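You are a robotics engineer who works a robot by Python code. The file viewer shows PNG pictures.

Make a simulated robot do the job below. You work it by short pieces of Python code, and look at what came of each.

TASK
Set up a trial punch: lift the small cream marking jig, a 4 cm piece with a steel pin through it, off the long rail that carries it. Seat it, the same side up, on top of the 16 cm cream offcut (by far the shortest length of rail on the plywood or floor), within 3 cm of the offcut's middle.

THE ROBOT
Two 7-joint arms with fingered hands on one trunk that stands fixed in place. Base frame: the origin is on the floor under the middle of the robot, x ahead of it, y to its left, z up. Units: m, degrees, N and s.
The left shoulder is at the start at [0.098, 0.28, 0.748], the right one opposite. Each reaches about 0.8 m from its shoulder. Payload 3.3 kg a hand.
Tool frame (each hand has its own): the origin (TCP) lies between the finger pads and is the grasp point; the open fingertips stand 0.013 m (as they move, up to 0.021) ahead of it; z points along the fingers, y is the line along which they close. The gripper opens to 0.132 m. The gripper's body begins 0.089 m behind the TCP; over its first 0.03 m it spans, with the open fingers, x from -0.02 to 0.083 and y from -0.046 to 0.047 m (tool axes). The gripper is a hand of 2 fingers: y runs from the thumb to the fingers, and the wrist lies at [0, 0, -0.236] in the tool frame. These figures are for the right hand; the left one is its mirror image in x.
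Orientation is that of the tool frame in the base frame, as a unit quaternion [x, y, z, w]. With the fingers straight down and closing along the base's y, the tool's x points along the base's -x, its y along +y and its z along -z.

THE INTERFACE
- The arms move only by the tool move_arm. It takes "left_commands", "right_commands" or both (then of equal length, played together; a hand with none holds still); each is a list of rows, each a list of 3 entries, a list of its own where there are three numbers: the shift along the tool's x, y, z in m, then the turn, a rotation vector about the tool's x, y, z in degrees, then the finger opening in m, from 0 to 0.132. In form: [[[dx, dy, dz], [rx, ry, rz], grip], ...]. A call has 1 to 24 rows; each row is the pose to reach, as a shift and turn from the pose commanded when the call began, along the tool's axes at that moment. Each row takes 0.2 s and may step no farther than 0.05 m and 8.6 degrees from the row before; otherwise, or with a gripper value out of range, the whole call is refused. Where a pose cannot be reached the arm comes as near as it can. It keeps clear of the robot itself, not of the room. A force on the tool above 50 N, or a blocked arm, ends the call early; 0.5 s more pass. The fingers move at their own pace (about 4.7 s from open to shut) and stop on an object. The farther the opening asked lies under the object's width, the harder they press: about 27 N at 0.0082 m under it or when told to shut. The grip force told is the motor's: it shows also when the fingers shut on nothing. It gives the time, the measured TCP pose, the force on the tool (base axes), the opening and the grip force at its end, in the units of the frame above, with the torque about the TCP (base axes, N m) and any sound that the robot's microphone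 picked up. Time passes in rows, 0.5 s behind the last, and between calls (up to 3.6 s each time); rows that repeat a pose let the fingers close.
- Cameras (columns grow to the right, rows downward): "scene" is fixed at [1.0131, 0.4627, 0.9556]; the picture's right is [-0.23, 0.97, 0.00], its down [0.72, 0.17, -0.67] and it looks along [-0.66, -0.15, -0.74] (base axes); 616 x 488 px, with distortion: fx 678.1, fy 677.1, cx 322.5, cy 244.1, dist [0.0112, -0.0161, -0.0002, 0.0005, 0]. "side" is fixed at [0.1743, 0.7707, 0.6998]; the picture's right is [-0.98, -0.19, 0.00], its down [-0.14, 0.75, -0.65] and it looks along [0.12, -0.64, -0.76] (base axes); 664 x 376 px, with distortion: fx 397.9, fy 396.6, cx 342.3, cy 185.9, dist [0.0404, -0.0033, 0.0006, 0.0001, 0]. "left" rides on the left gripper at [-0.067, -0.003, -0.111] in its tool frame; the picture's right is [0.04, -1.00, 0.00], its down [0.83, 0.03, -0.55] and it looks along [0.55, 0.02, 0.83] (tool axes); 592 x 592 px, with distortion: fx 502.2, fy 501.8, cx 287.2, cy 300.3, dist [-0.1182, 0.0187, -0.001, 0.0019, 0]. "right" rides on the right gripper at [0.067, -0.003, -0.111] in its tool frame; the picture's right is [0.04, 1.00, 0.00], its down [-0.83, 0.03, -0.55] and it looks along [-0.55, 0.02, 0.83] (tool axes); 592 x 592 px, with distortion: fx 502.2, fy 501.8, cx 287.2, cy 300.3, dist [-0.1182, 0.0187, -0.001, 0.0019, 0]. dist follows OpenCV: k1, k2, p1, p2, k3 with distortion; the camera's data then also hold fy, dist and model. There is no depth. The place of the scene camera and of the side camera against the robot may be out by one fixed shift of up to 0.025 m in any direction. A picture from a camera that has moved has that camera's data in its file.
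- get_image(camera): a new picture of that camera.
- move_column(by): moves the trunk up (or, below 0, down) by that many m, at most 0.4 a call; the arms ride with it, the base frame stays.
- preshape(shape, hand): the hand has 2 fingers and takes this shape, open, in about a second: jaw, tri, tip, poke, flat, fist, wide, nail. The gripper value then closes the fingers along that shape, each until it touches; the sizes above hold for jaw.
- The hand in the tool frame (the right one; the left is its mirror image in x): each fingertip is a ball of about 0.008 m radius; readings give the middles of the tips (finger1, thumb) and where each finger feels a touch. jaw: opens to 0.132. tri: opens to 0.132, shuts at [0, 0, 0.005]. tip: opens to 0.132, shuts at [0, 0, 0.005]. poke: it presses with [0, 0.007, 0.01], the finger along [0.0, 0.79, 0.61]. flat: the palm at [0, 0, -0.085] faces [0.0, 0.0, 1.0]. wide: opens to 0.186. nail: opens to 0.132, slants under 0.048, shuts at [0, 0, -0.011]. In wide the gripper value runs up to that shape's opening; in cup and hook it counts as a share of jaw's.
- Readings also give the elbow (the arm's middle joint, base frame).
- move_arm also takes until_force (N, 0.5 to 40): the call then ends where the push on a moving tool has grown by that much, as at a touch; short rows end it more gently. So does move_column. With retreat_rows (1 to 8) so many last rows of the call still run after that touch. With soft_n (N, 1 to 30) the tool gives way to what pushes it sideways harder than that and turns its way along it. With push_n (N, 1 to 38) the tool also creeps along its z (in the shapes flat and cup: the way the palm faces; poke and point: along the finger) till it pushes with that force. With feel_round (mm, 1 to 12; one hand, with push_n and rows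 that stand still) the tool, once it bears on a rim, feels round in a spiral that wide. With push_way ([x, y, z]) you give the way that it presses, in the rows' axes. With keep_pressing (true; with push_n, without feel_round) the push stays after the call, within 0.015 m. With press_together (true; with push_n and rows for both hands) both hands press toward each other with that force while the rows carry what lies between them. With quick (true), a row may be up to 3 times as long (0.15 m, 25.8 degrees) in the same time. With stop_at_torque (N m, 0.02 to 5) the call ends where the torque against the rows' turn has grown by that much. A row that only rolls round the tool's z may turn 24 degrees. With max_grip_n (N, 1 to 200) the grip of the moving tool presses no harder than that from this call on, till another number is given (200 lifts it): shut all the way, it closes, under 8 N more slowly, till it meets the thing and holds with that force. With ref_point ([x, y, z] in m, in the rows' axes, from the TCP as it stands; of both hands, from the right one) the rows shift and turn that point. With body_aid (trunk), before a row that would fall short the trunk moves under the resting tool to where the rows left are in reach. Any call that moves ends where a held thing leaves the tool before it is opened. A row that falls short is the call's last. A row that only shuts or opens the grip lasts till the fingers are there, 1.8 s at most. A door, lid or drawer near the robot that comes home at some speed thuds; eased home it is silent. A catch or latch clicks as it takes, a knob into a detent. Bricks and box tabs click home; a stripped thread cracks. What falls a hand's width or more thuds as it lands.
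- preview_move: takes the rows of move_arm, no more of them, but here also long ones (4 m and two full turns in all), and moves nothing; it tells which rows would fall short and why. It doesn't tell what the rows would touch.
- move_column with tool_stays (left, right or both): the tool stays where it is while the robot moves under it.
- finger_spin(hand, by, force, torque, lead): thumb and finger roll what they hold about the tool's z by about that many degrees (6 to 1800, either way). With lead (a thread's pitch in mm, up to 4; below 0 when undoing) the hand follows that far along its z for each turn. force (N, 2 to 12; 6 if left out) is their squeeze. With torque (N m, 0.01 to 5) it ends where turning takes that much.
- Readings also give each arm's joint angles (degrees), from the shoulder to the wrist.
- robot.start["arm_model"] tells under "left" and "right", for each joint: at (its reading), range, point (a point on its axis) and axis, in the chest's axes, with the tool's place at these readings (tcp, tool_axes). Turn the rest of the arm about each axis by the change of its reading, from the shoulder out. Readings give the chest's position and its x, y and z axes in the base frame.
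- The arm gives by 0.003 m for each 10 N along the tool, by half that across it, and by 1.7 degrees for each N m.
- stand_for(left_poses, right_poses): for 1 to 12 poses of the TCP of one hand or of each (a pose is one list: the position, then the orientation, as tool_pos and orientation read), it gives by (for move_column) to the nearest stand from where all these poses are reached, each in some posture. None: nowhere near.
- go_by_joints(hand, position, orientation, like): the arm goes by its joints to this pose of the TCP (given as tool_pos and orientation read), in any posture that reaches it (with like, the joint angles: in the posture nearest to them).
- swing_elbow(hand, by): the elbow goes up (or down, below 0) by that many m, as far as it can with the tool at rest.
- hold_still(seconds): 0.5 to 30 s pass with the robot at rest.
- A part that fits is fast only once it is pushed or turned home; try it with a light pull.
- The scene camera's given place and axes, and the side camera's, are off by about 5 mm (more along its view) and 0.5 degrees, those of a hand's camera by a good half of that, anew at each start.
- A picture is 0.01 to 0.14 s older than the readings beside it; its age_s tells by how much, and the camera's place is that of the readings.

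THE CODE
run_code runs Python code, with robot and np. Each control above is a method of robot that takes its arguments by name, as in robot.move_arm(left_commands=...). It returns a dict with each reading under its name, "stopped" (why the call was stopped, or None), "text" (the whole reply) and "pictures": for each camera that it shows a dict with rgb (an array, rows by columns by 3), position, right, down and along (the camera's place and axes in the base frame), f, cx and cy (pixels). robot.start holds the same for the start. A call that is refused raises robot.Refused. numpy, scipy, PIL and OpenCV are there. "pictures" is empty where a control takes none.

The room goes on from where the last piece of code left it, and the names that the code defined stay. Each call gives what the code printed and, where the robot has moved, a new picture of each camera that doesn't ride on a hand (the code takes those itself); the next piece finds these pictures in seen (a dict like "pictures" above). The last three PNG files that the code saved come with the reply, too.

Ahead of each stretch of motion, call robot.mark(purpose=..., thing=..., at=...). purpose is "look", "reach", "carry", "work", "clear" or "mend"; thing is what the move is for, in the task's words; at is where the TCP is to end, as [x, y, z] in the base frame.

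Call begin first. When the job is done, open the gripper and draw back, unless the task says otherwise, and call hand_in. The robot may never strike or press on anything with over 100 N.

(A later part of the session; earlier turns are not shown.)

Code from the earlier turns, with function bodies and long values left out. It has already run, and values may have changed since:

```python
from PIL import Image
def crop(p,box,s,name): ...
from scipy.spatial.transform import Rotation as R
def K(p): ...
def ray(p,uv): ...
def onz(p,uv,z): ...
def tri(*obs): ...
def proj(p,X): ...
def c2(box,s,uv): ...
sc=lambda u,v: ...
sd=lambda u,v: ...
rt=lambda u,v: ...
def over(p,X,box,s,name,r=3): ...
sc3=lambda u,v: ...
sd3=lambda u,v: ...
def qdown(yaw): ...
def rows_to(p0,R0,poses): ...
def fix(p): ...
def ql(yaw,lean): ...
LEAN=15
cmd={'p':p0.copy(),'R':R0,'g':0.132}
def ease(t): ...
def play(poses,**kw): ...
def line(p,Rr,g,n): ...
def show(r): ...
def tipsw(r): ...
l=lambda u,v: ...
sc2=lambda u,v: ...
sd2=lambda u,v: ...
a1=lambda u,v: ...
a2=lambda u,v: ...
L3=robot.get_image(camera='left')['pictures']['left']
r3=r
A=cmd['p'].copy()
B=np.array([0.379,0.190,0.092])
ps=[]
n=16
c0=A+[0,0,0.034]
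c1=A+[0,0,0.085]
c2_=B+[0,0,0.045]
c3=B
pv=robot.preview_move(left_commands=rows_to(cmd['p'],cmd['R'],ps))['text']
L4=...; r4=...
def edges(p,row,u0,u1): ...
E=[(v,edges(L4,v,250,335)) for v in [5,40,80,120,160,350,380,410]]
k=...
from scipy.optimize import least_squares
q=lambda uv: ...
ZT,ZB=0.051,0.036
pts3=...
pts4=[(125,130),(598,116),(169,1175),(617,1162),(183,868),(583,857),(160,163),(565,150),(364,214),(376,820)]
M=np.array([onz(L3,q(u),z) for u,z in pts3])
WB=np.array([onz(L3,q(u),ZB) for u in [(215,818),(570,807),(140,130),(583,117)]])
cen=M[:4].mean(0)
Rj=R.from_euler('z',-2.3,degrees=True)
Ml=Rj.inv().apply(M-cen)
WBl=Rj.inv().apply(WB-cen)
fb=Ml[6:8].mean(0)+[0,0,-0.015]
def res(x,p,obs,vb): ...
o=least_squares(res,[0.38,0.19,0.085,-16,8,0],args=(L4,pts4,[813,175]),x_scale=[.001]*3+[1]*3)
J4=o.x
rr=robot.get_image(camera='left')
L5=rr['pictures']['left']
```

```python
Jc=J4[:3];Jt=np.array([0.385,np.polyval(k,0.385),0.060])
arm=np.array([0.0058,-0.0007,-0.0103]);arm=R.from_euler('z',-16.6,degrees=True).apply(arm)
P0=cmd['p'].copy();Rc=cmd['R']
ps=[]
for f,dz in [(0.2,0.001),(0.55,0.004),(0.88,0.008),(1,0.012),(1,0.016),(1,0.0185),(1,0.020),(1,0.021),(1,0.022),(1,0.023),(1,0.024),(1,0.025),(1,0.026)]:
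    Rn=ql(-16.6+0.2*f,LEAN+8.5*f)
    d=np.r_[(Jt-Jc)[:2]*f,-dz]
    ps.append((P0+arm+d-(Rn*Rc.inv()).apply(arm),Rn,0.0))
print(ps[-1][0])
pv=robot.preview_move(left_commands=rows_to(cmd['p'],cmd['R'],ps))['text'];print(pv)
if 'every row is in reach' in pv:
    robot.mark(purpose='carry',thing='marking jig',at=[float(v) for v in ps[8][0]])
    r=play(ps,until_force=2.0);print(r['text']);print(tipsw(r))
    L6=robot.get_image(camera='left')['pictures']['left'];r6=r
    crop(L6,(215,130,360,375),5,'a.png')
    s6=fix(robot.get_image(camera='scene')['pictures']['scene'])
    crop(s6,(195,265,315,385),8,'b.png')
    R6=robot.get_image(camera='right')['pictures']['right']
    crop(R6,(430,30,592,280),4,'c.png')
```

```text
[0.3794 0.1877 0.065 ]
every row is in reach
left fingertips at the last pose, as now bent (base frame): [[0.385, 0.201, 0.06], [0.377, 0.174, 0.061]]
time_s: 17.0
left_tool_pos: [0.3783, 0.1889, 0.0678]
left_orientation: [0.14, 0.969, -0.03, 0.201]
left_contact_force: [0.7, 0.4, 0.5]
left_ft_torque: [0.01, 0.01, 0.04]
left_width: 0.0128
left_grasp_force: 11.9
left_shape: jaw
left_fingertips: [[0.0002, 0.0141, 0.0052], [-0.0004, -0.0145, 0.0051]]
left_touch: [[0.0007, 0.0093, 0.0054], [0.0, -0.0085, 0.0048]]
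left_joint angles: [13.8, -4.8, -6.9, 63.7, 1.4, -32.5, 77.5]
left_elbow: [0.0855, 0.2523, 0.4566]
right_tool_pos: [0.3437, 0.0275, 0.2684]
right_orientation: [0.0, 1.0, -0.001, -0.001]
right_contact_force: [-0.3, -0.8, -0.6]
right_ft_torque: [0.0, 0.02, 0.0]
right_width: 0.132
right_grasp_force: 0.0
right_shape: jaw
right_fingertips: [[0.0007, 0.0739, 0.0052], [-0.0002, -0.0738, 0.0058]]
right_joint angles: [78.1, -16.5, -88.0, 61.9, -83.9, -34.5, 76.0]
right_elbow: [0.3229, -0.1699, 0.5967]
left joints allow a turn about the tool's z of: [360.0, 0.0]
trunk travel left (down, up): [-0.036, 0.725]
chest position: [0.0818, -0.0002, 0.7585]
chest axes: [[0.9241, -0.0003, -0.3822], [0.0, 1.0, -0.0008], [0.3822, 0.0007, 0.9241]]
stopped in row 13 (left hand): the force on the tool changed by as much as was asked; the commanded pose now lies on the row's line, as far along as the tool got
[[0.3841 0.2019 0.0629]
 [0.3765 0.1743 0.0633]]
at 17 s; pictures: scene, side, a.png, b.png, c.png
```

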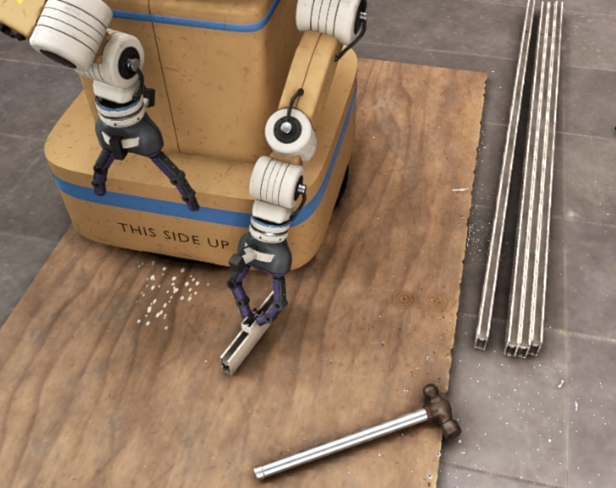

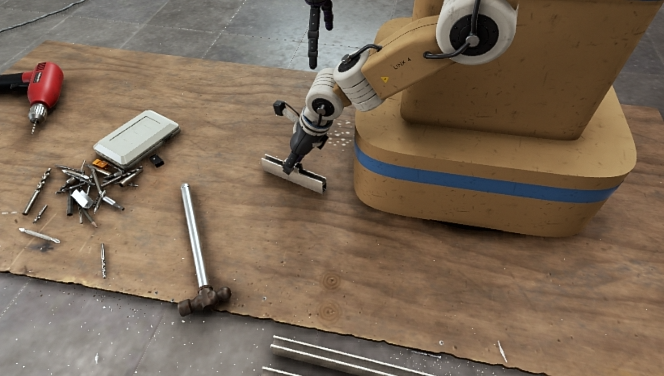

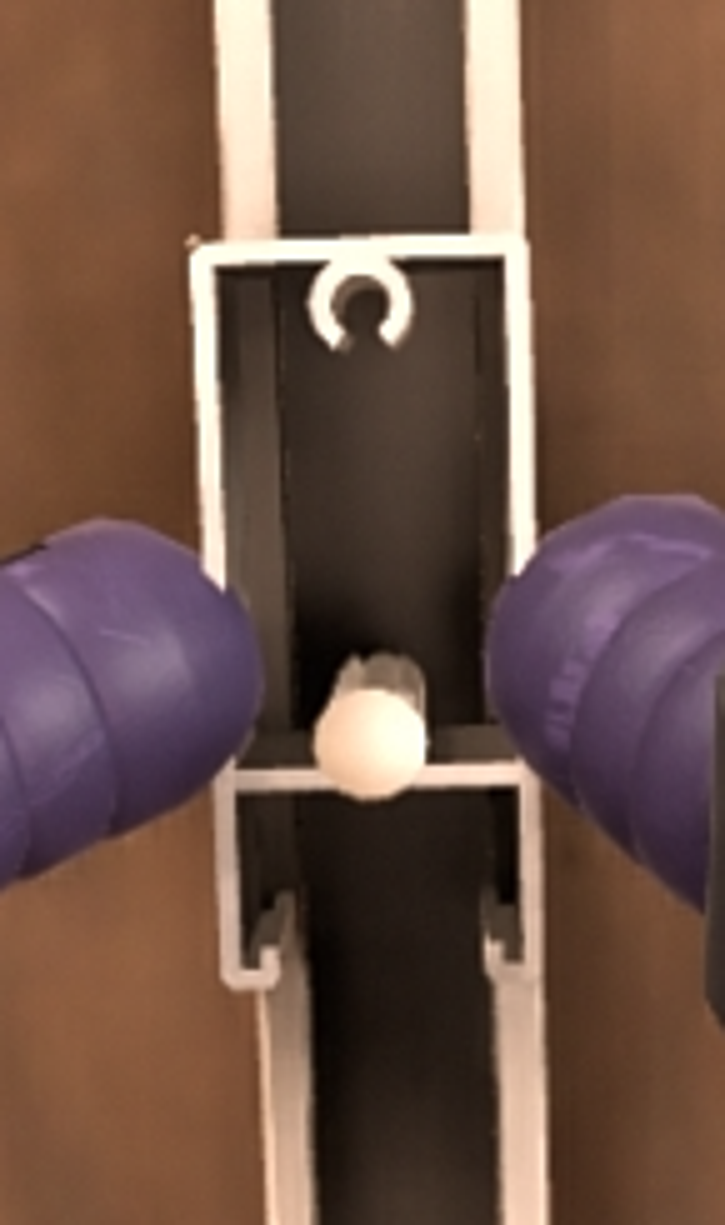

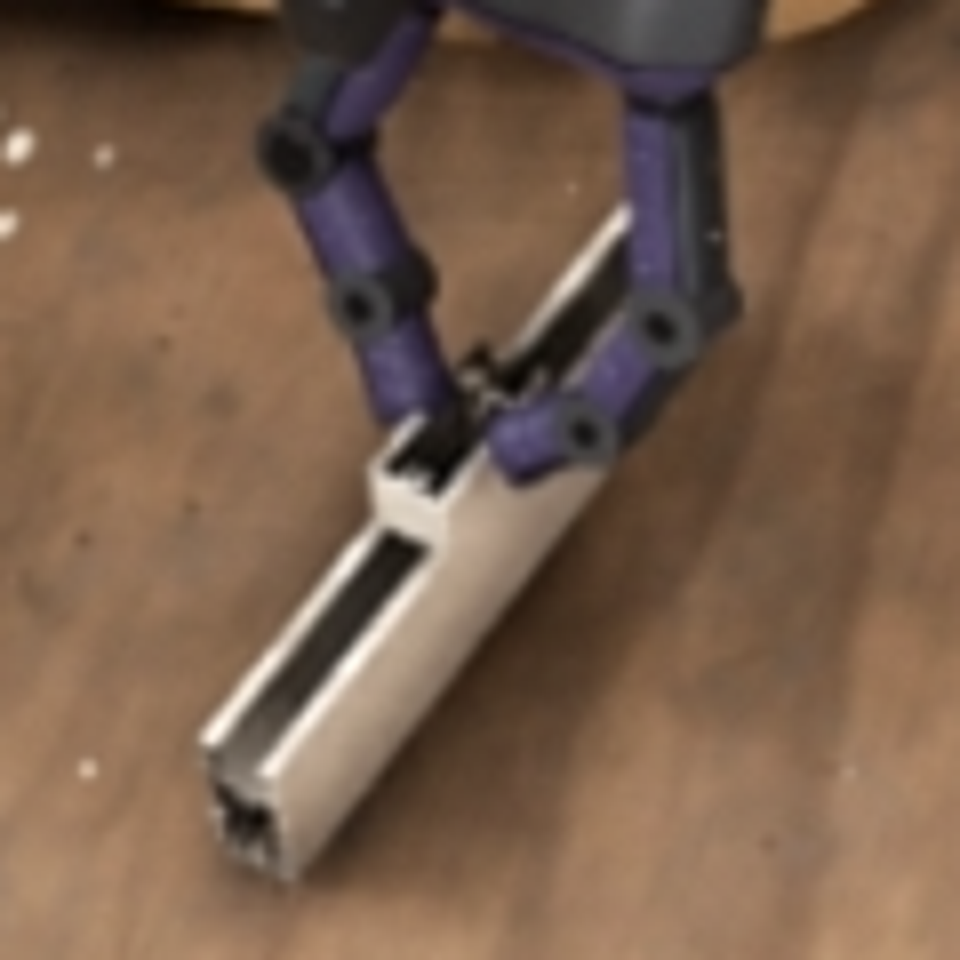

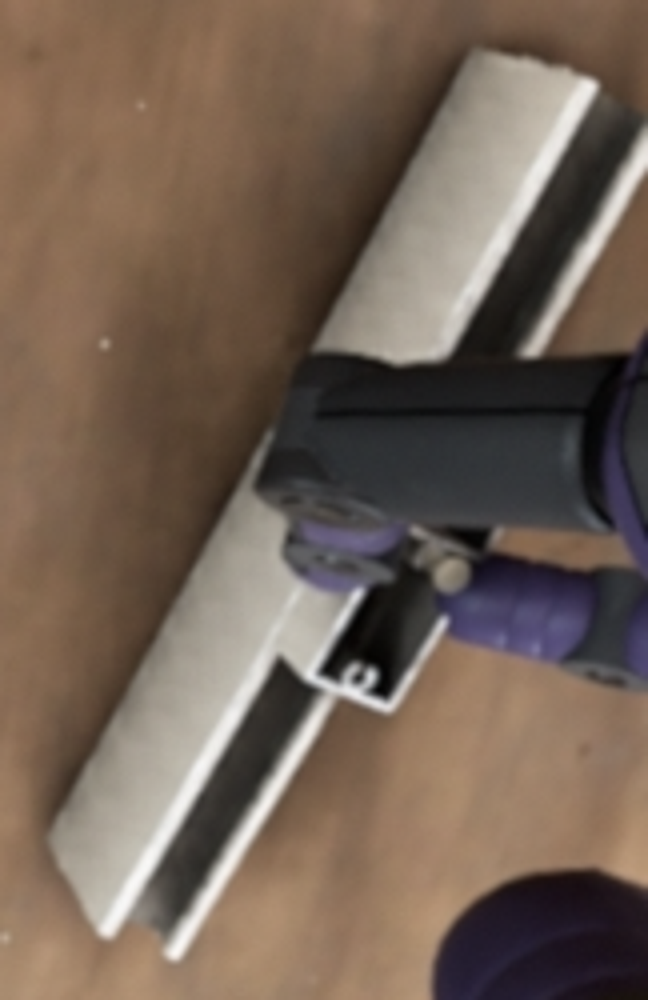

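```python
up=cmd['p']+[0.005,0,0.10]
robot.mark(purpose='clear',thing='marking jig',at=[float(v) for v in up])
ps=[(cmd['p'].copy(),cmd['R'],0.036)]+line(up,ql(-16.4,15),0.06,9)
r=play(ps);print(r['text'])
L7=robot.get_image(camera='left')['pictures']['left'];r7=r
Image.fromarray(L7['rgb']).resize((1184,1184),Image.BICUBIC).save('a.png')
s7=fix(robot.get_image(camera='scene')['pictures']['scene'])
d7=fix(robot.get_image(camera='side')['pictures']['side'])
R7=robot.get_image(camera='right')['pictures']['right']
crop(d7,(250,135,340,205),10,'b.png')
crop(R7,(430,30,592,280),4,'c.png')
```

```text
time_s: 20.2
left_tool_pos: [0.3842, 0.1886, 0.1677]
left_orientation: [0.143, 0.981, -0.017, 0.13]
left_contact_force: [0.3, 0.5, 0.6]
left_ft_torque: [0.03, 0.03, 0.0]
left_width: 0.0593
left_grasp_force: 0.0
left_shape: jaw
left_fingertips: [[0.0, 0.0379, 0.0061], [0.0004, -0.0385, 0.0045]]
left_joint angles: [11.0, -2.1, -15.5, 93.3, 12.3, -67.3, 75.6]
left_elbow: [0.0681, 0.2608, 0.461]
right_tool_pos: [0.3444, 0.0276, 0.2673]
right_orientation: [0.0, 1.0, -0.001, -0.001]
right_contact_force: [0.4, -0.3, -0.1]
right_ft_torque: [-0.03, -0.03, 0.03]
right_width: 0.132
right_grasp_force: 0.0
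right_shape: jaw
right_fingertips: [[0.0007, 0.0739, 0.0052], [-0.0002, -0.0738, 0.0058]]
right_joint angles: [78.1, -16.5, -88.0, 62.0, -84.0, -34.4, 76.0]
right_elbow: [0.3223, -0.1677, 0.5979]
left joints allow a turn about the tool's z of: [360.0, -10.0]
trunk travel left (down, up): [-0.036, 0.725]
chest position: [0.0826, -0.0003, 0.7563]
chest axes: [[0.9243, -0.0003, -0.3818], [0.0, 1.0, -0.0008], [0.3818, 0.0008, 0.9243]]
at 20 s; pictures: scene, side, a.png, b.png, c.png
```

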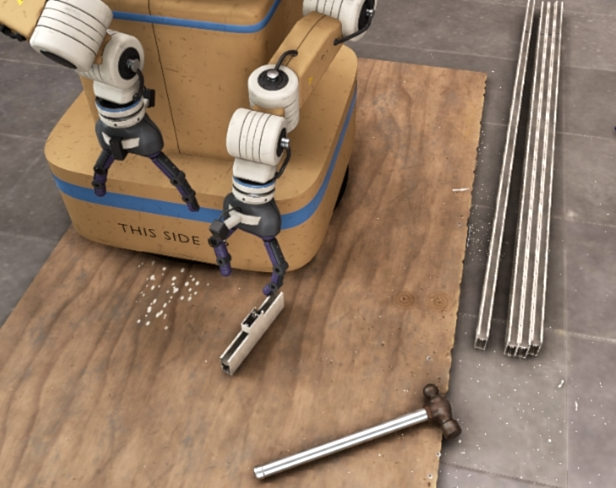

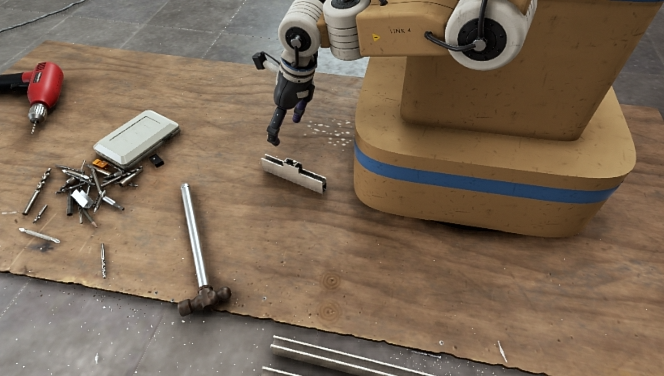

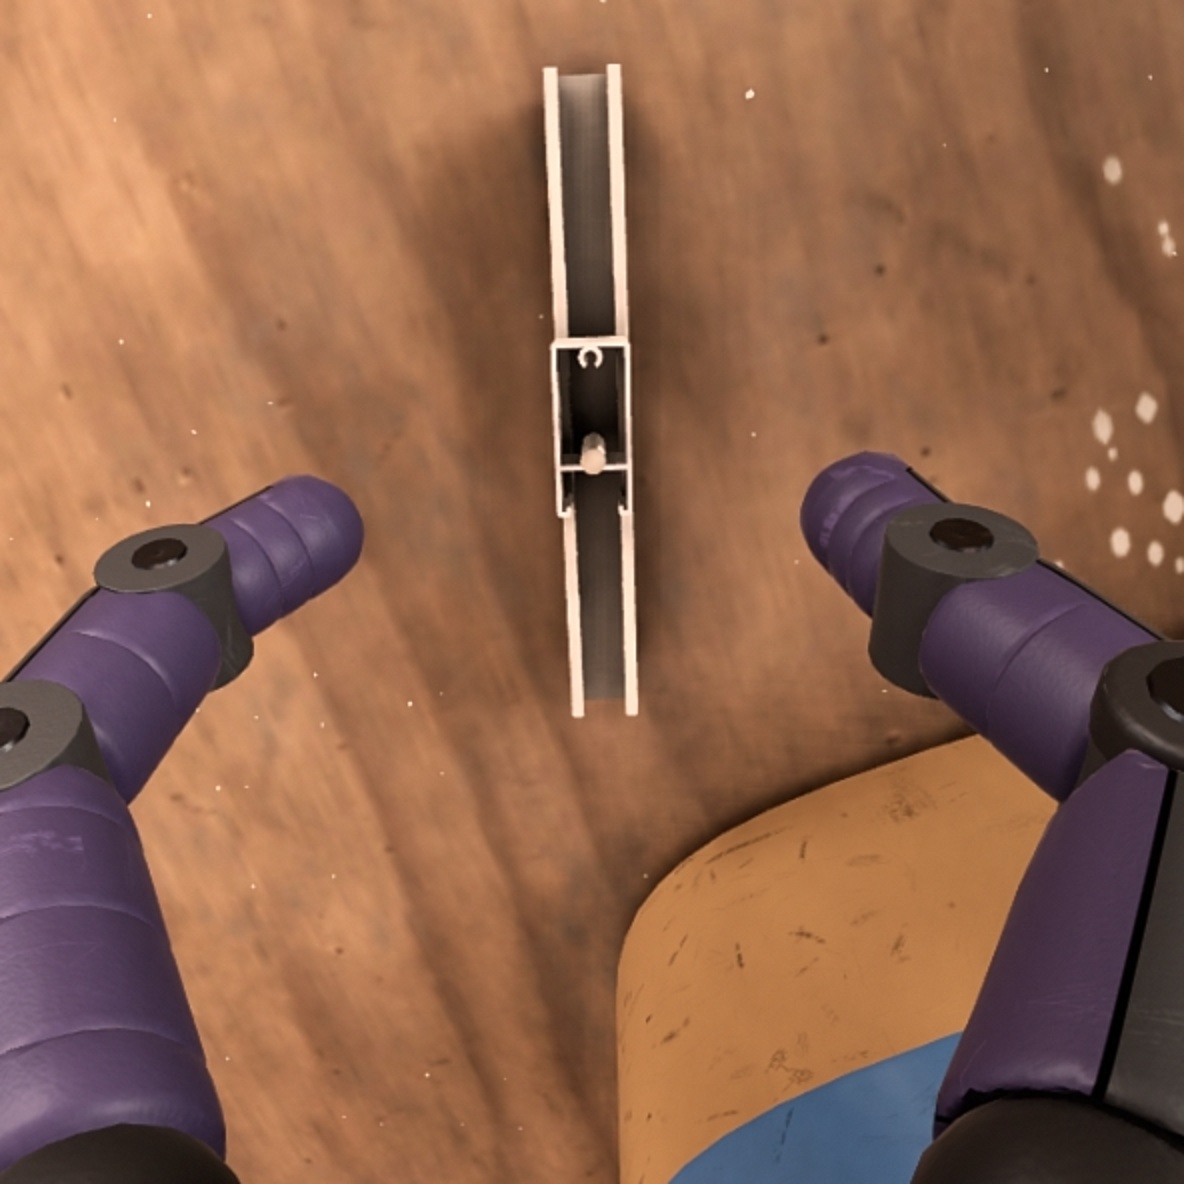

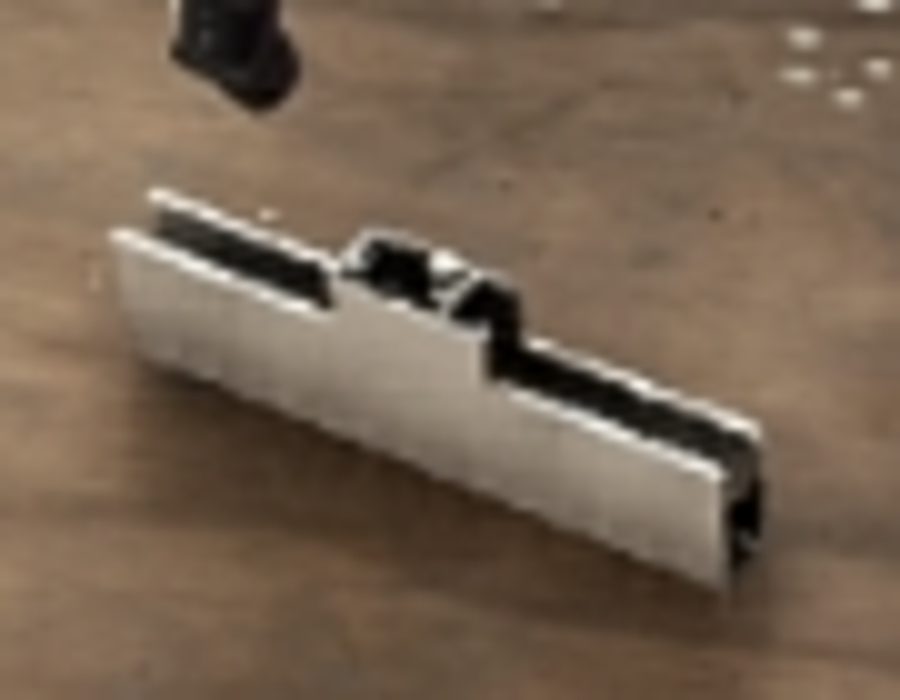

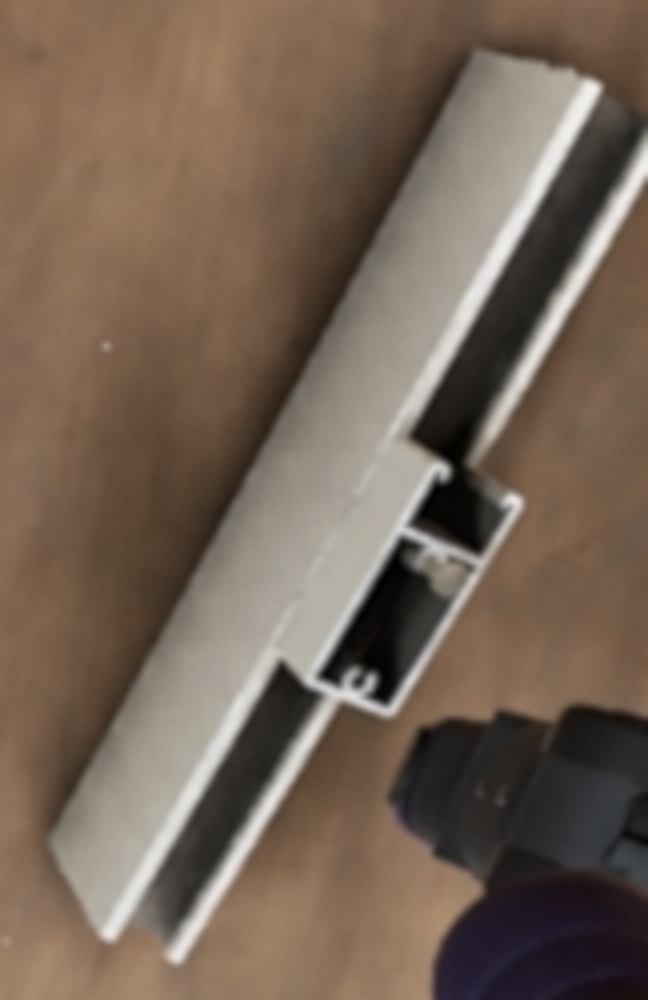

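```python
l=lambda u,v:(L7,c2((0,0),2,(u,v)))
f_,b_=onz(*l(582,66),0.045),onz(*l(604,716),0.045)
j=np.mean([onz(*l(*u),0.060) for u in [(551,342),(630,340),(558,517),(633,515)]],0)
print('offcut length',np.linalg.norm(f_-b_),'middle',(f_+b_)/2,'jig',j,'off by',np.linalg.norm((j-(f_+b_)/2)[:2]))
```

```text
offcut length 0.15989826899175655 middle [0.3846 0.1838 0.045 ] jig [0.3838 0.1844 0.06  ] off by 0.0009387963049469756
at 20 s; pictures: none, as the robot has not moved
```

Request:
hand_in()

```text
Handed in.
```

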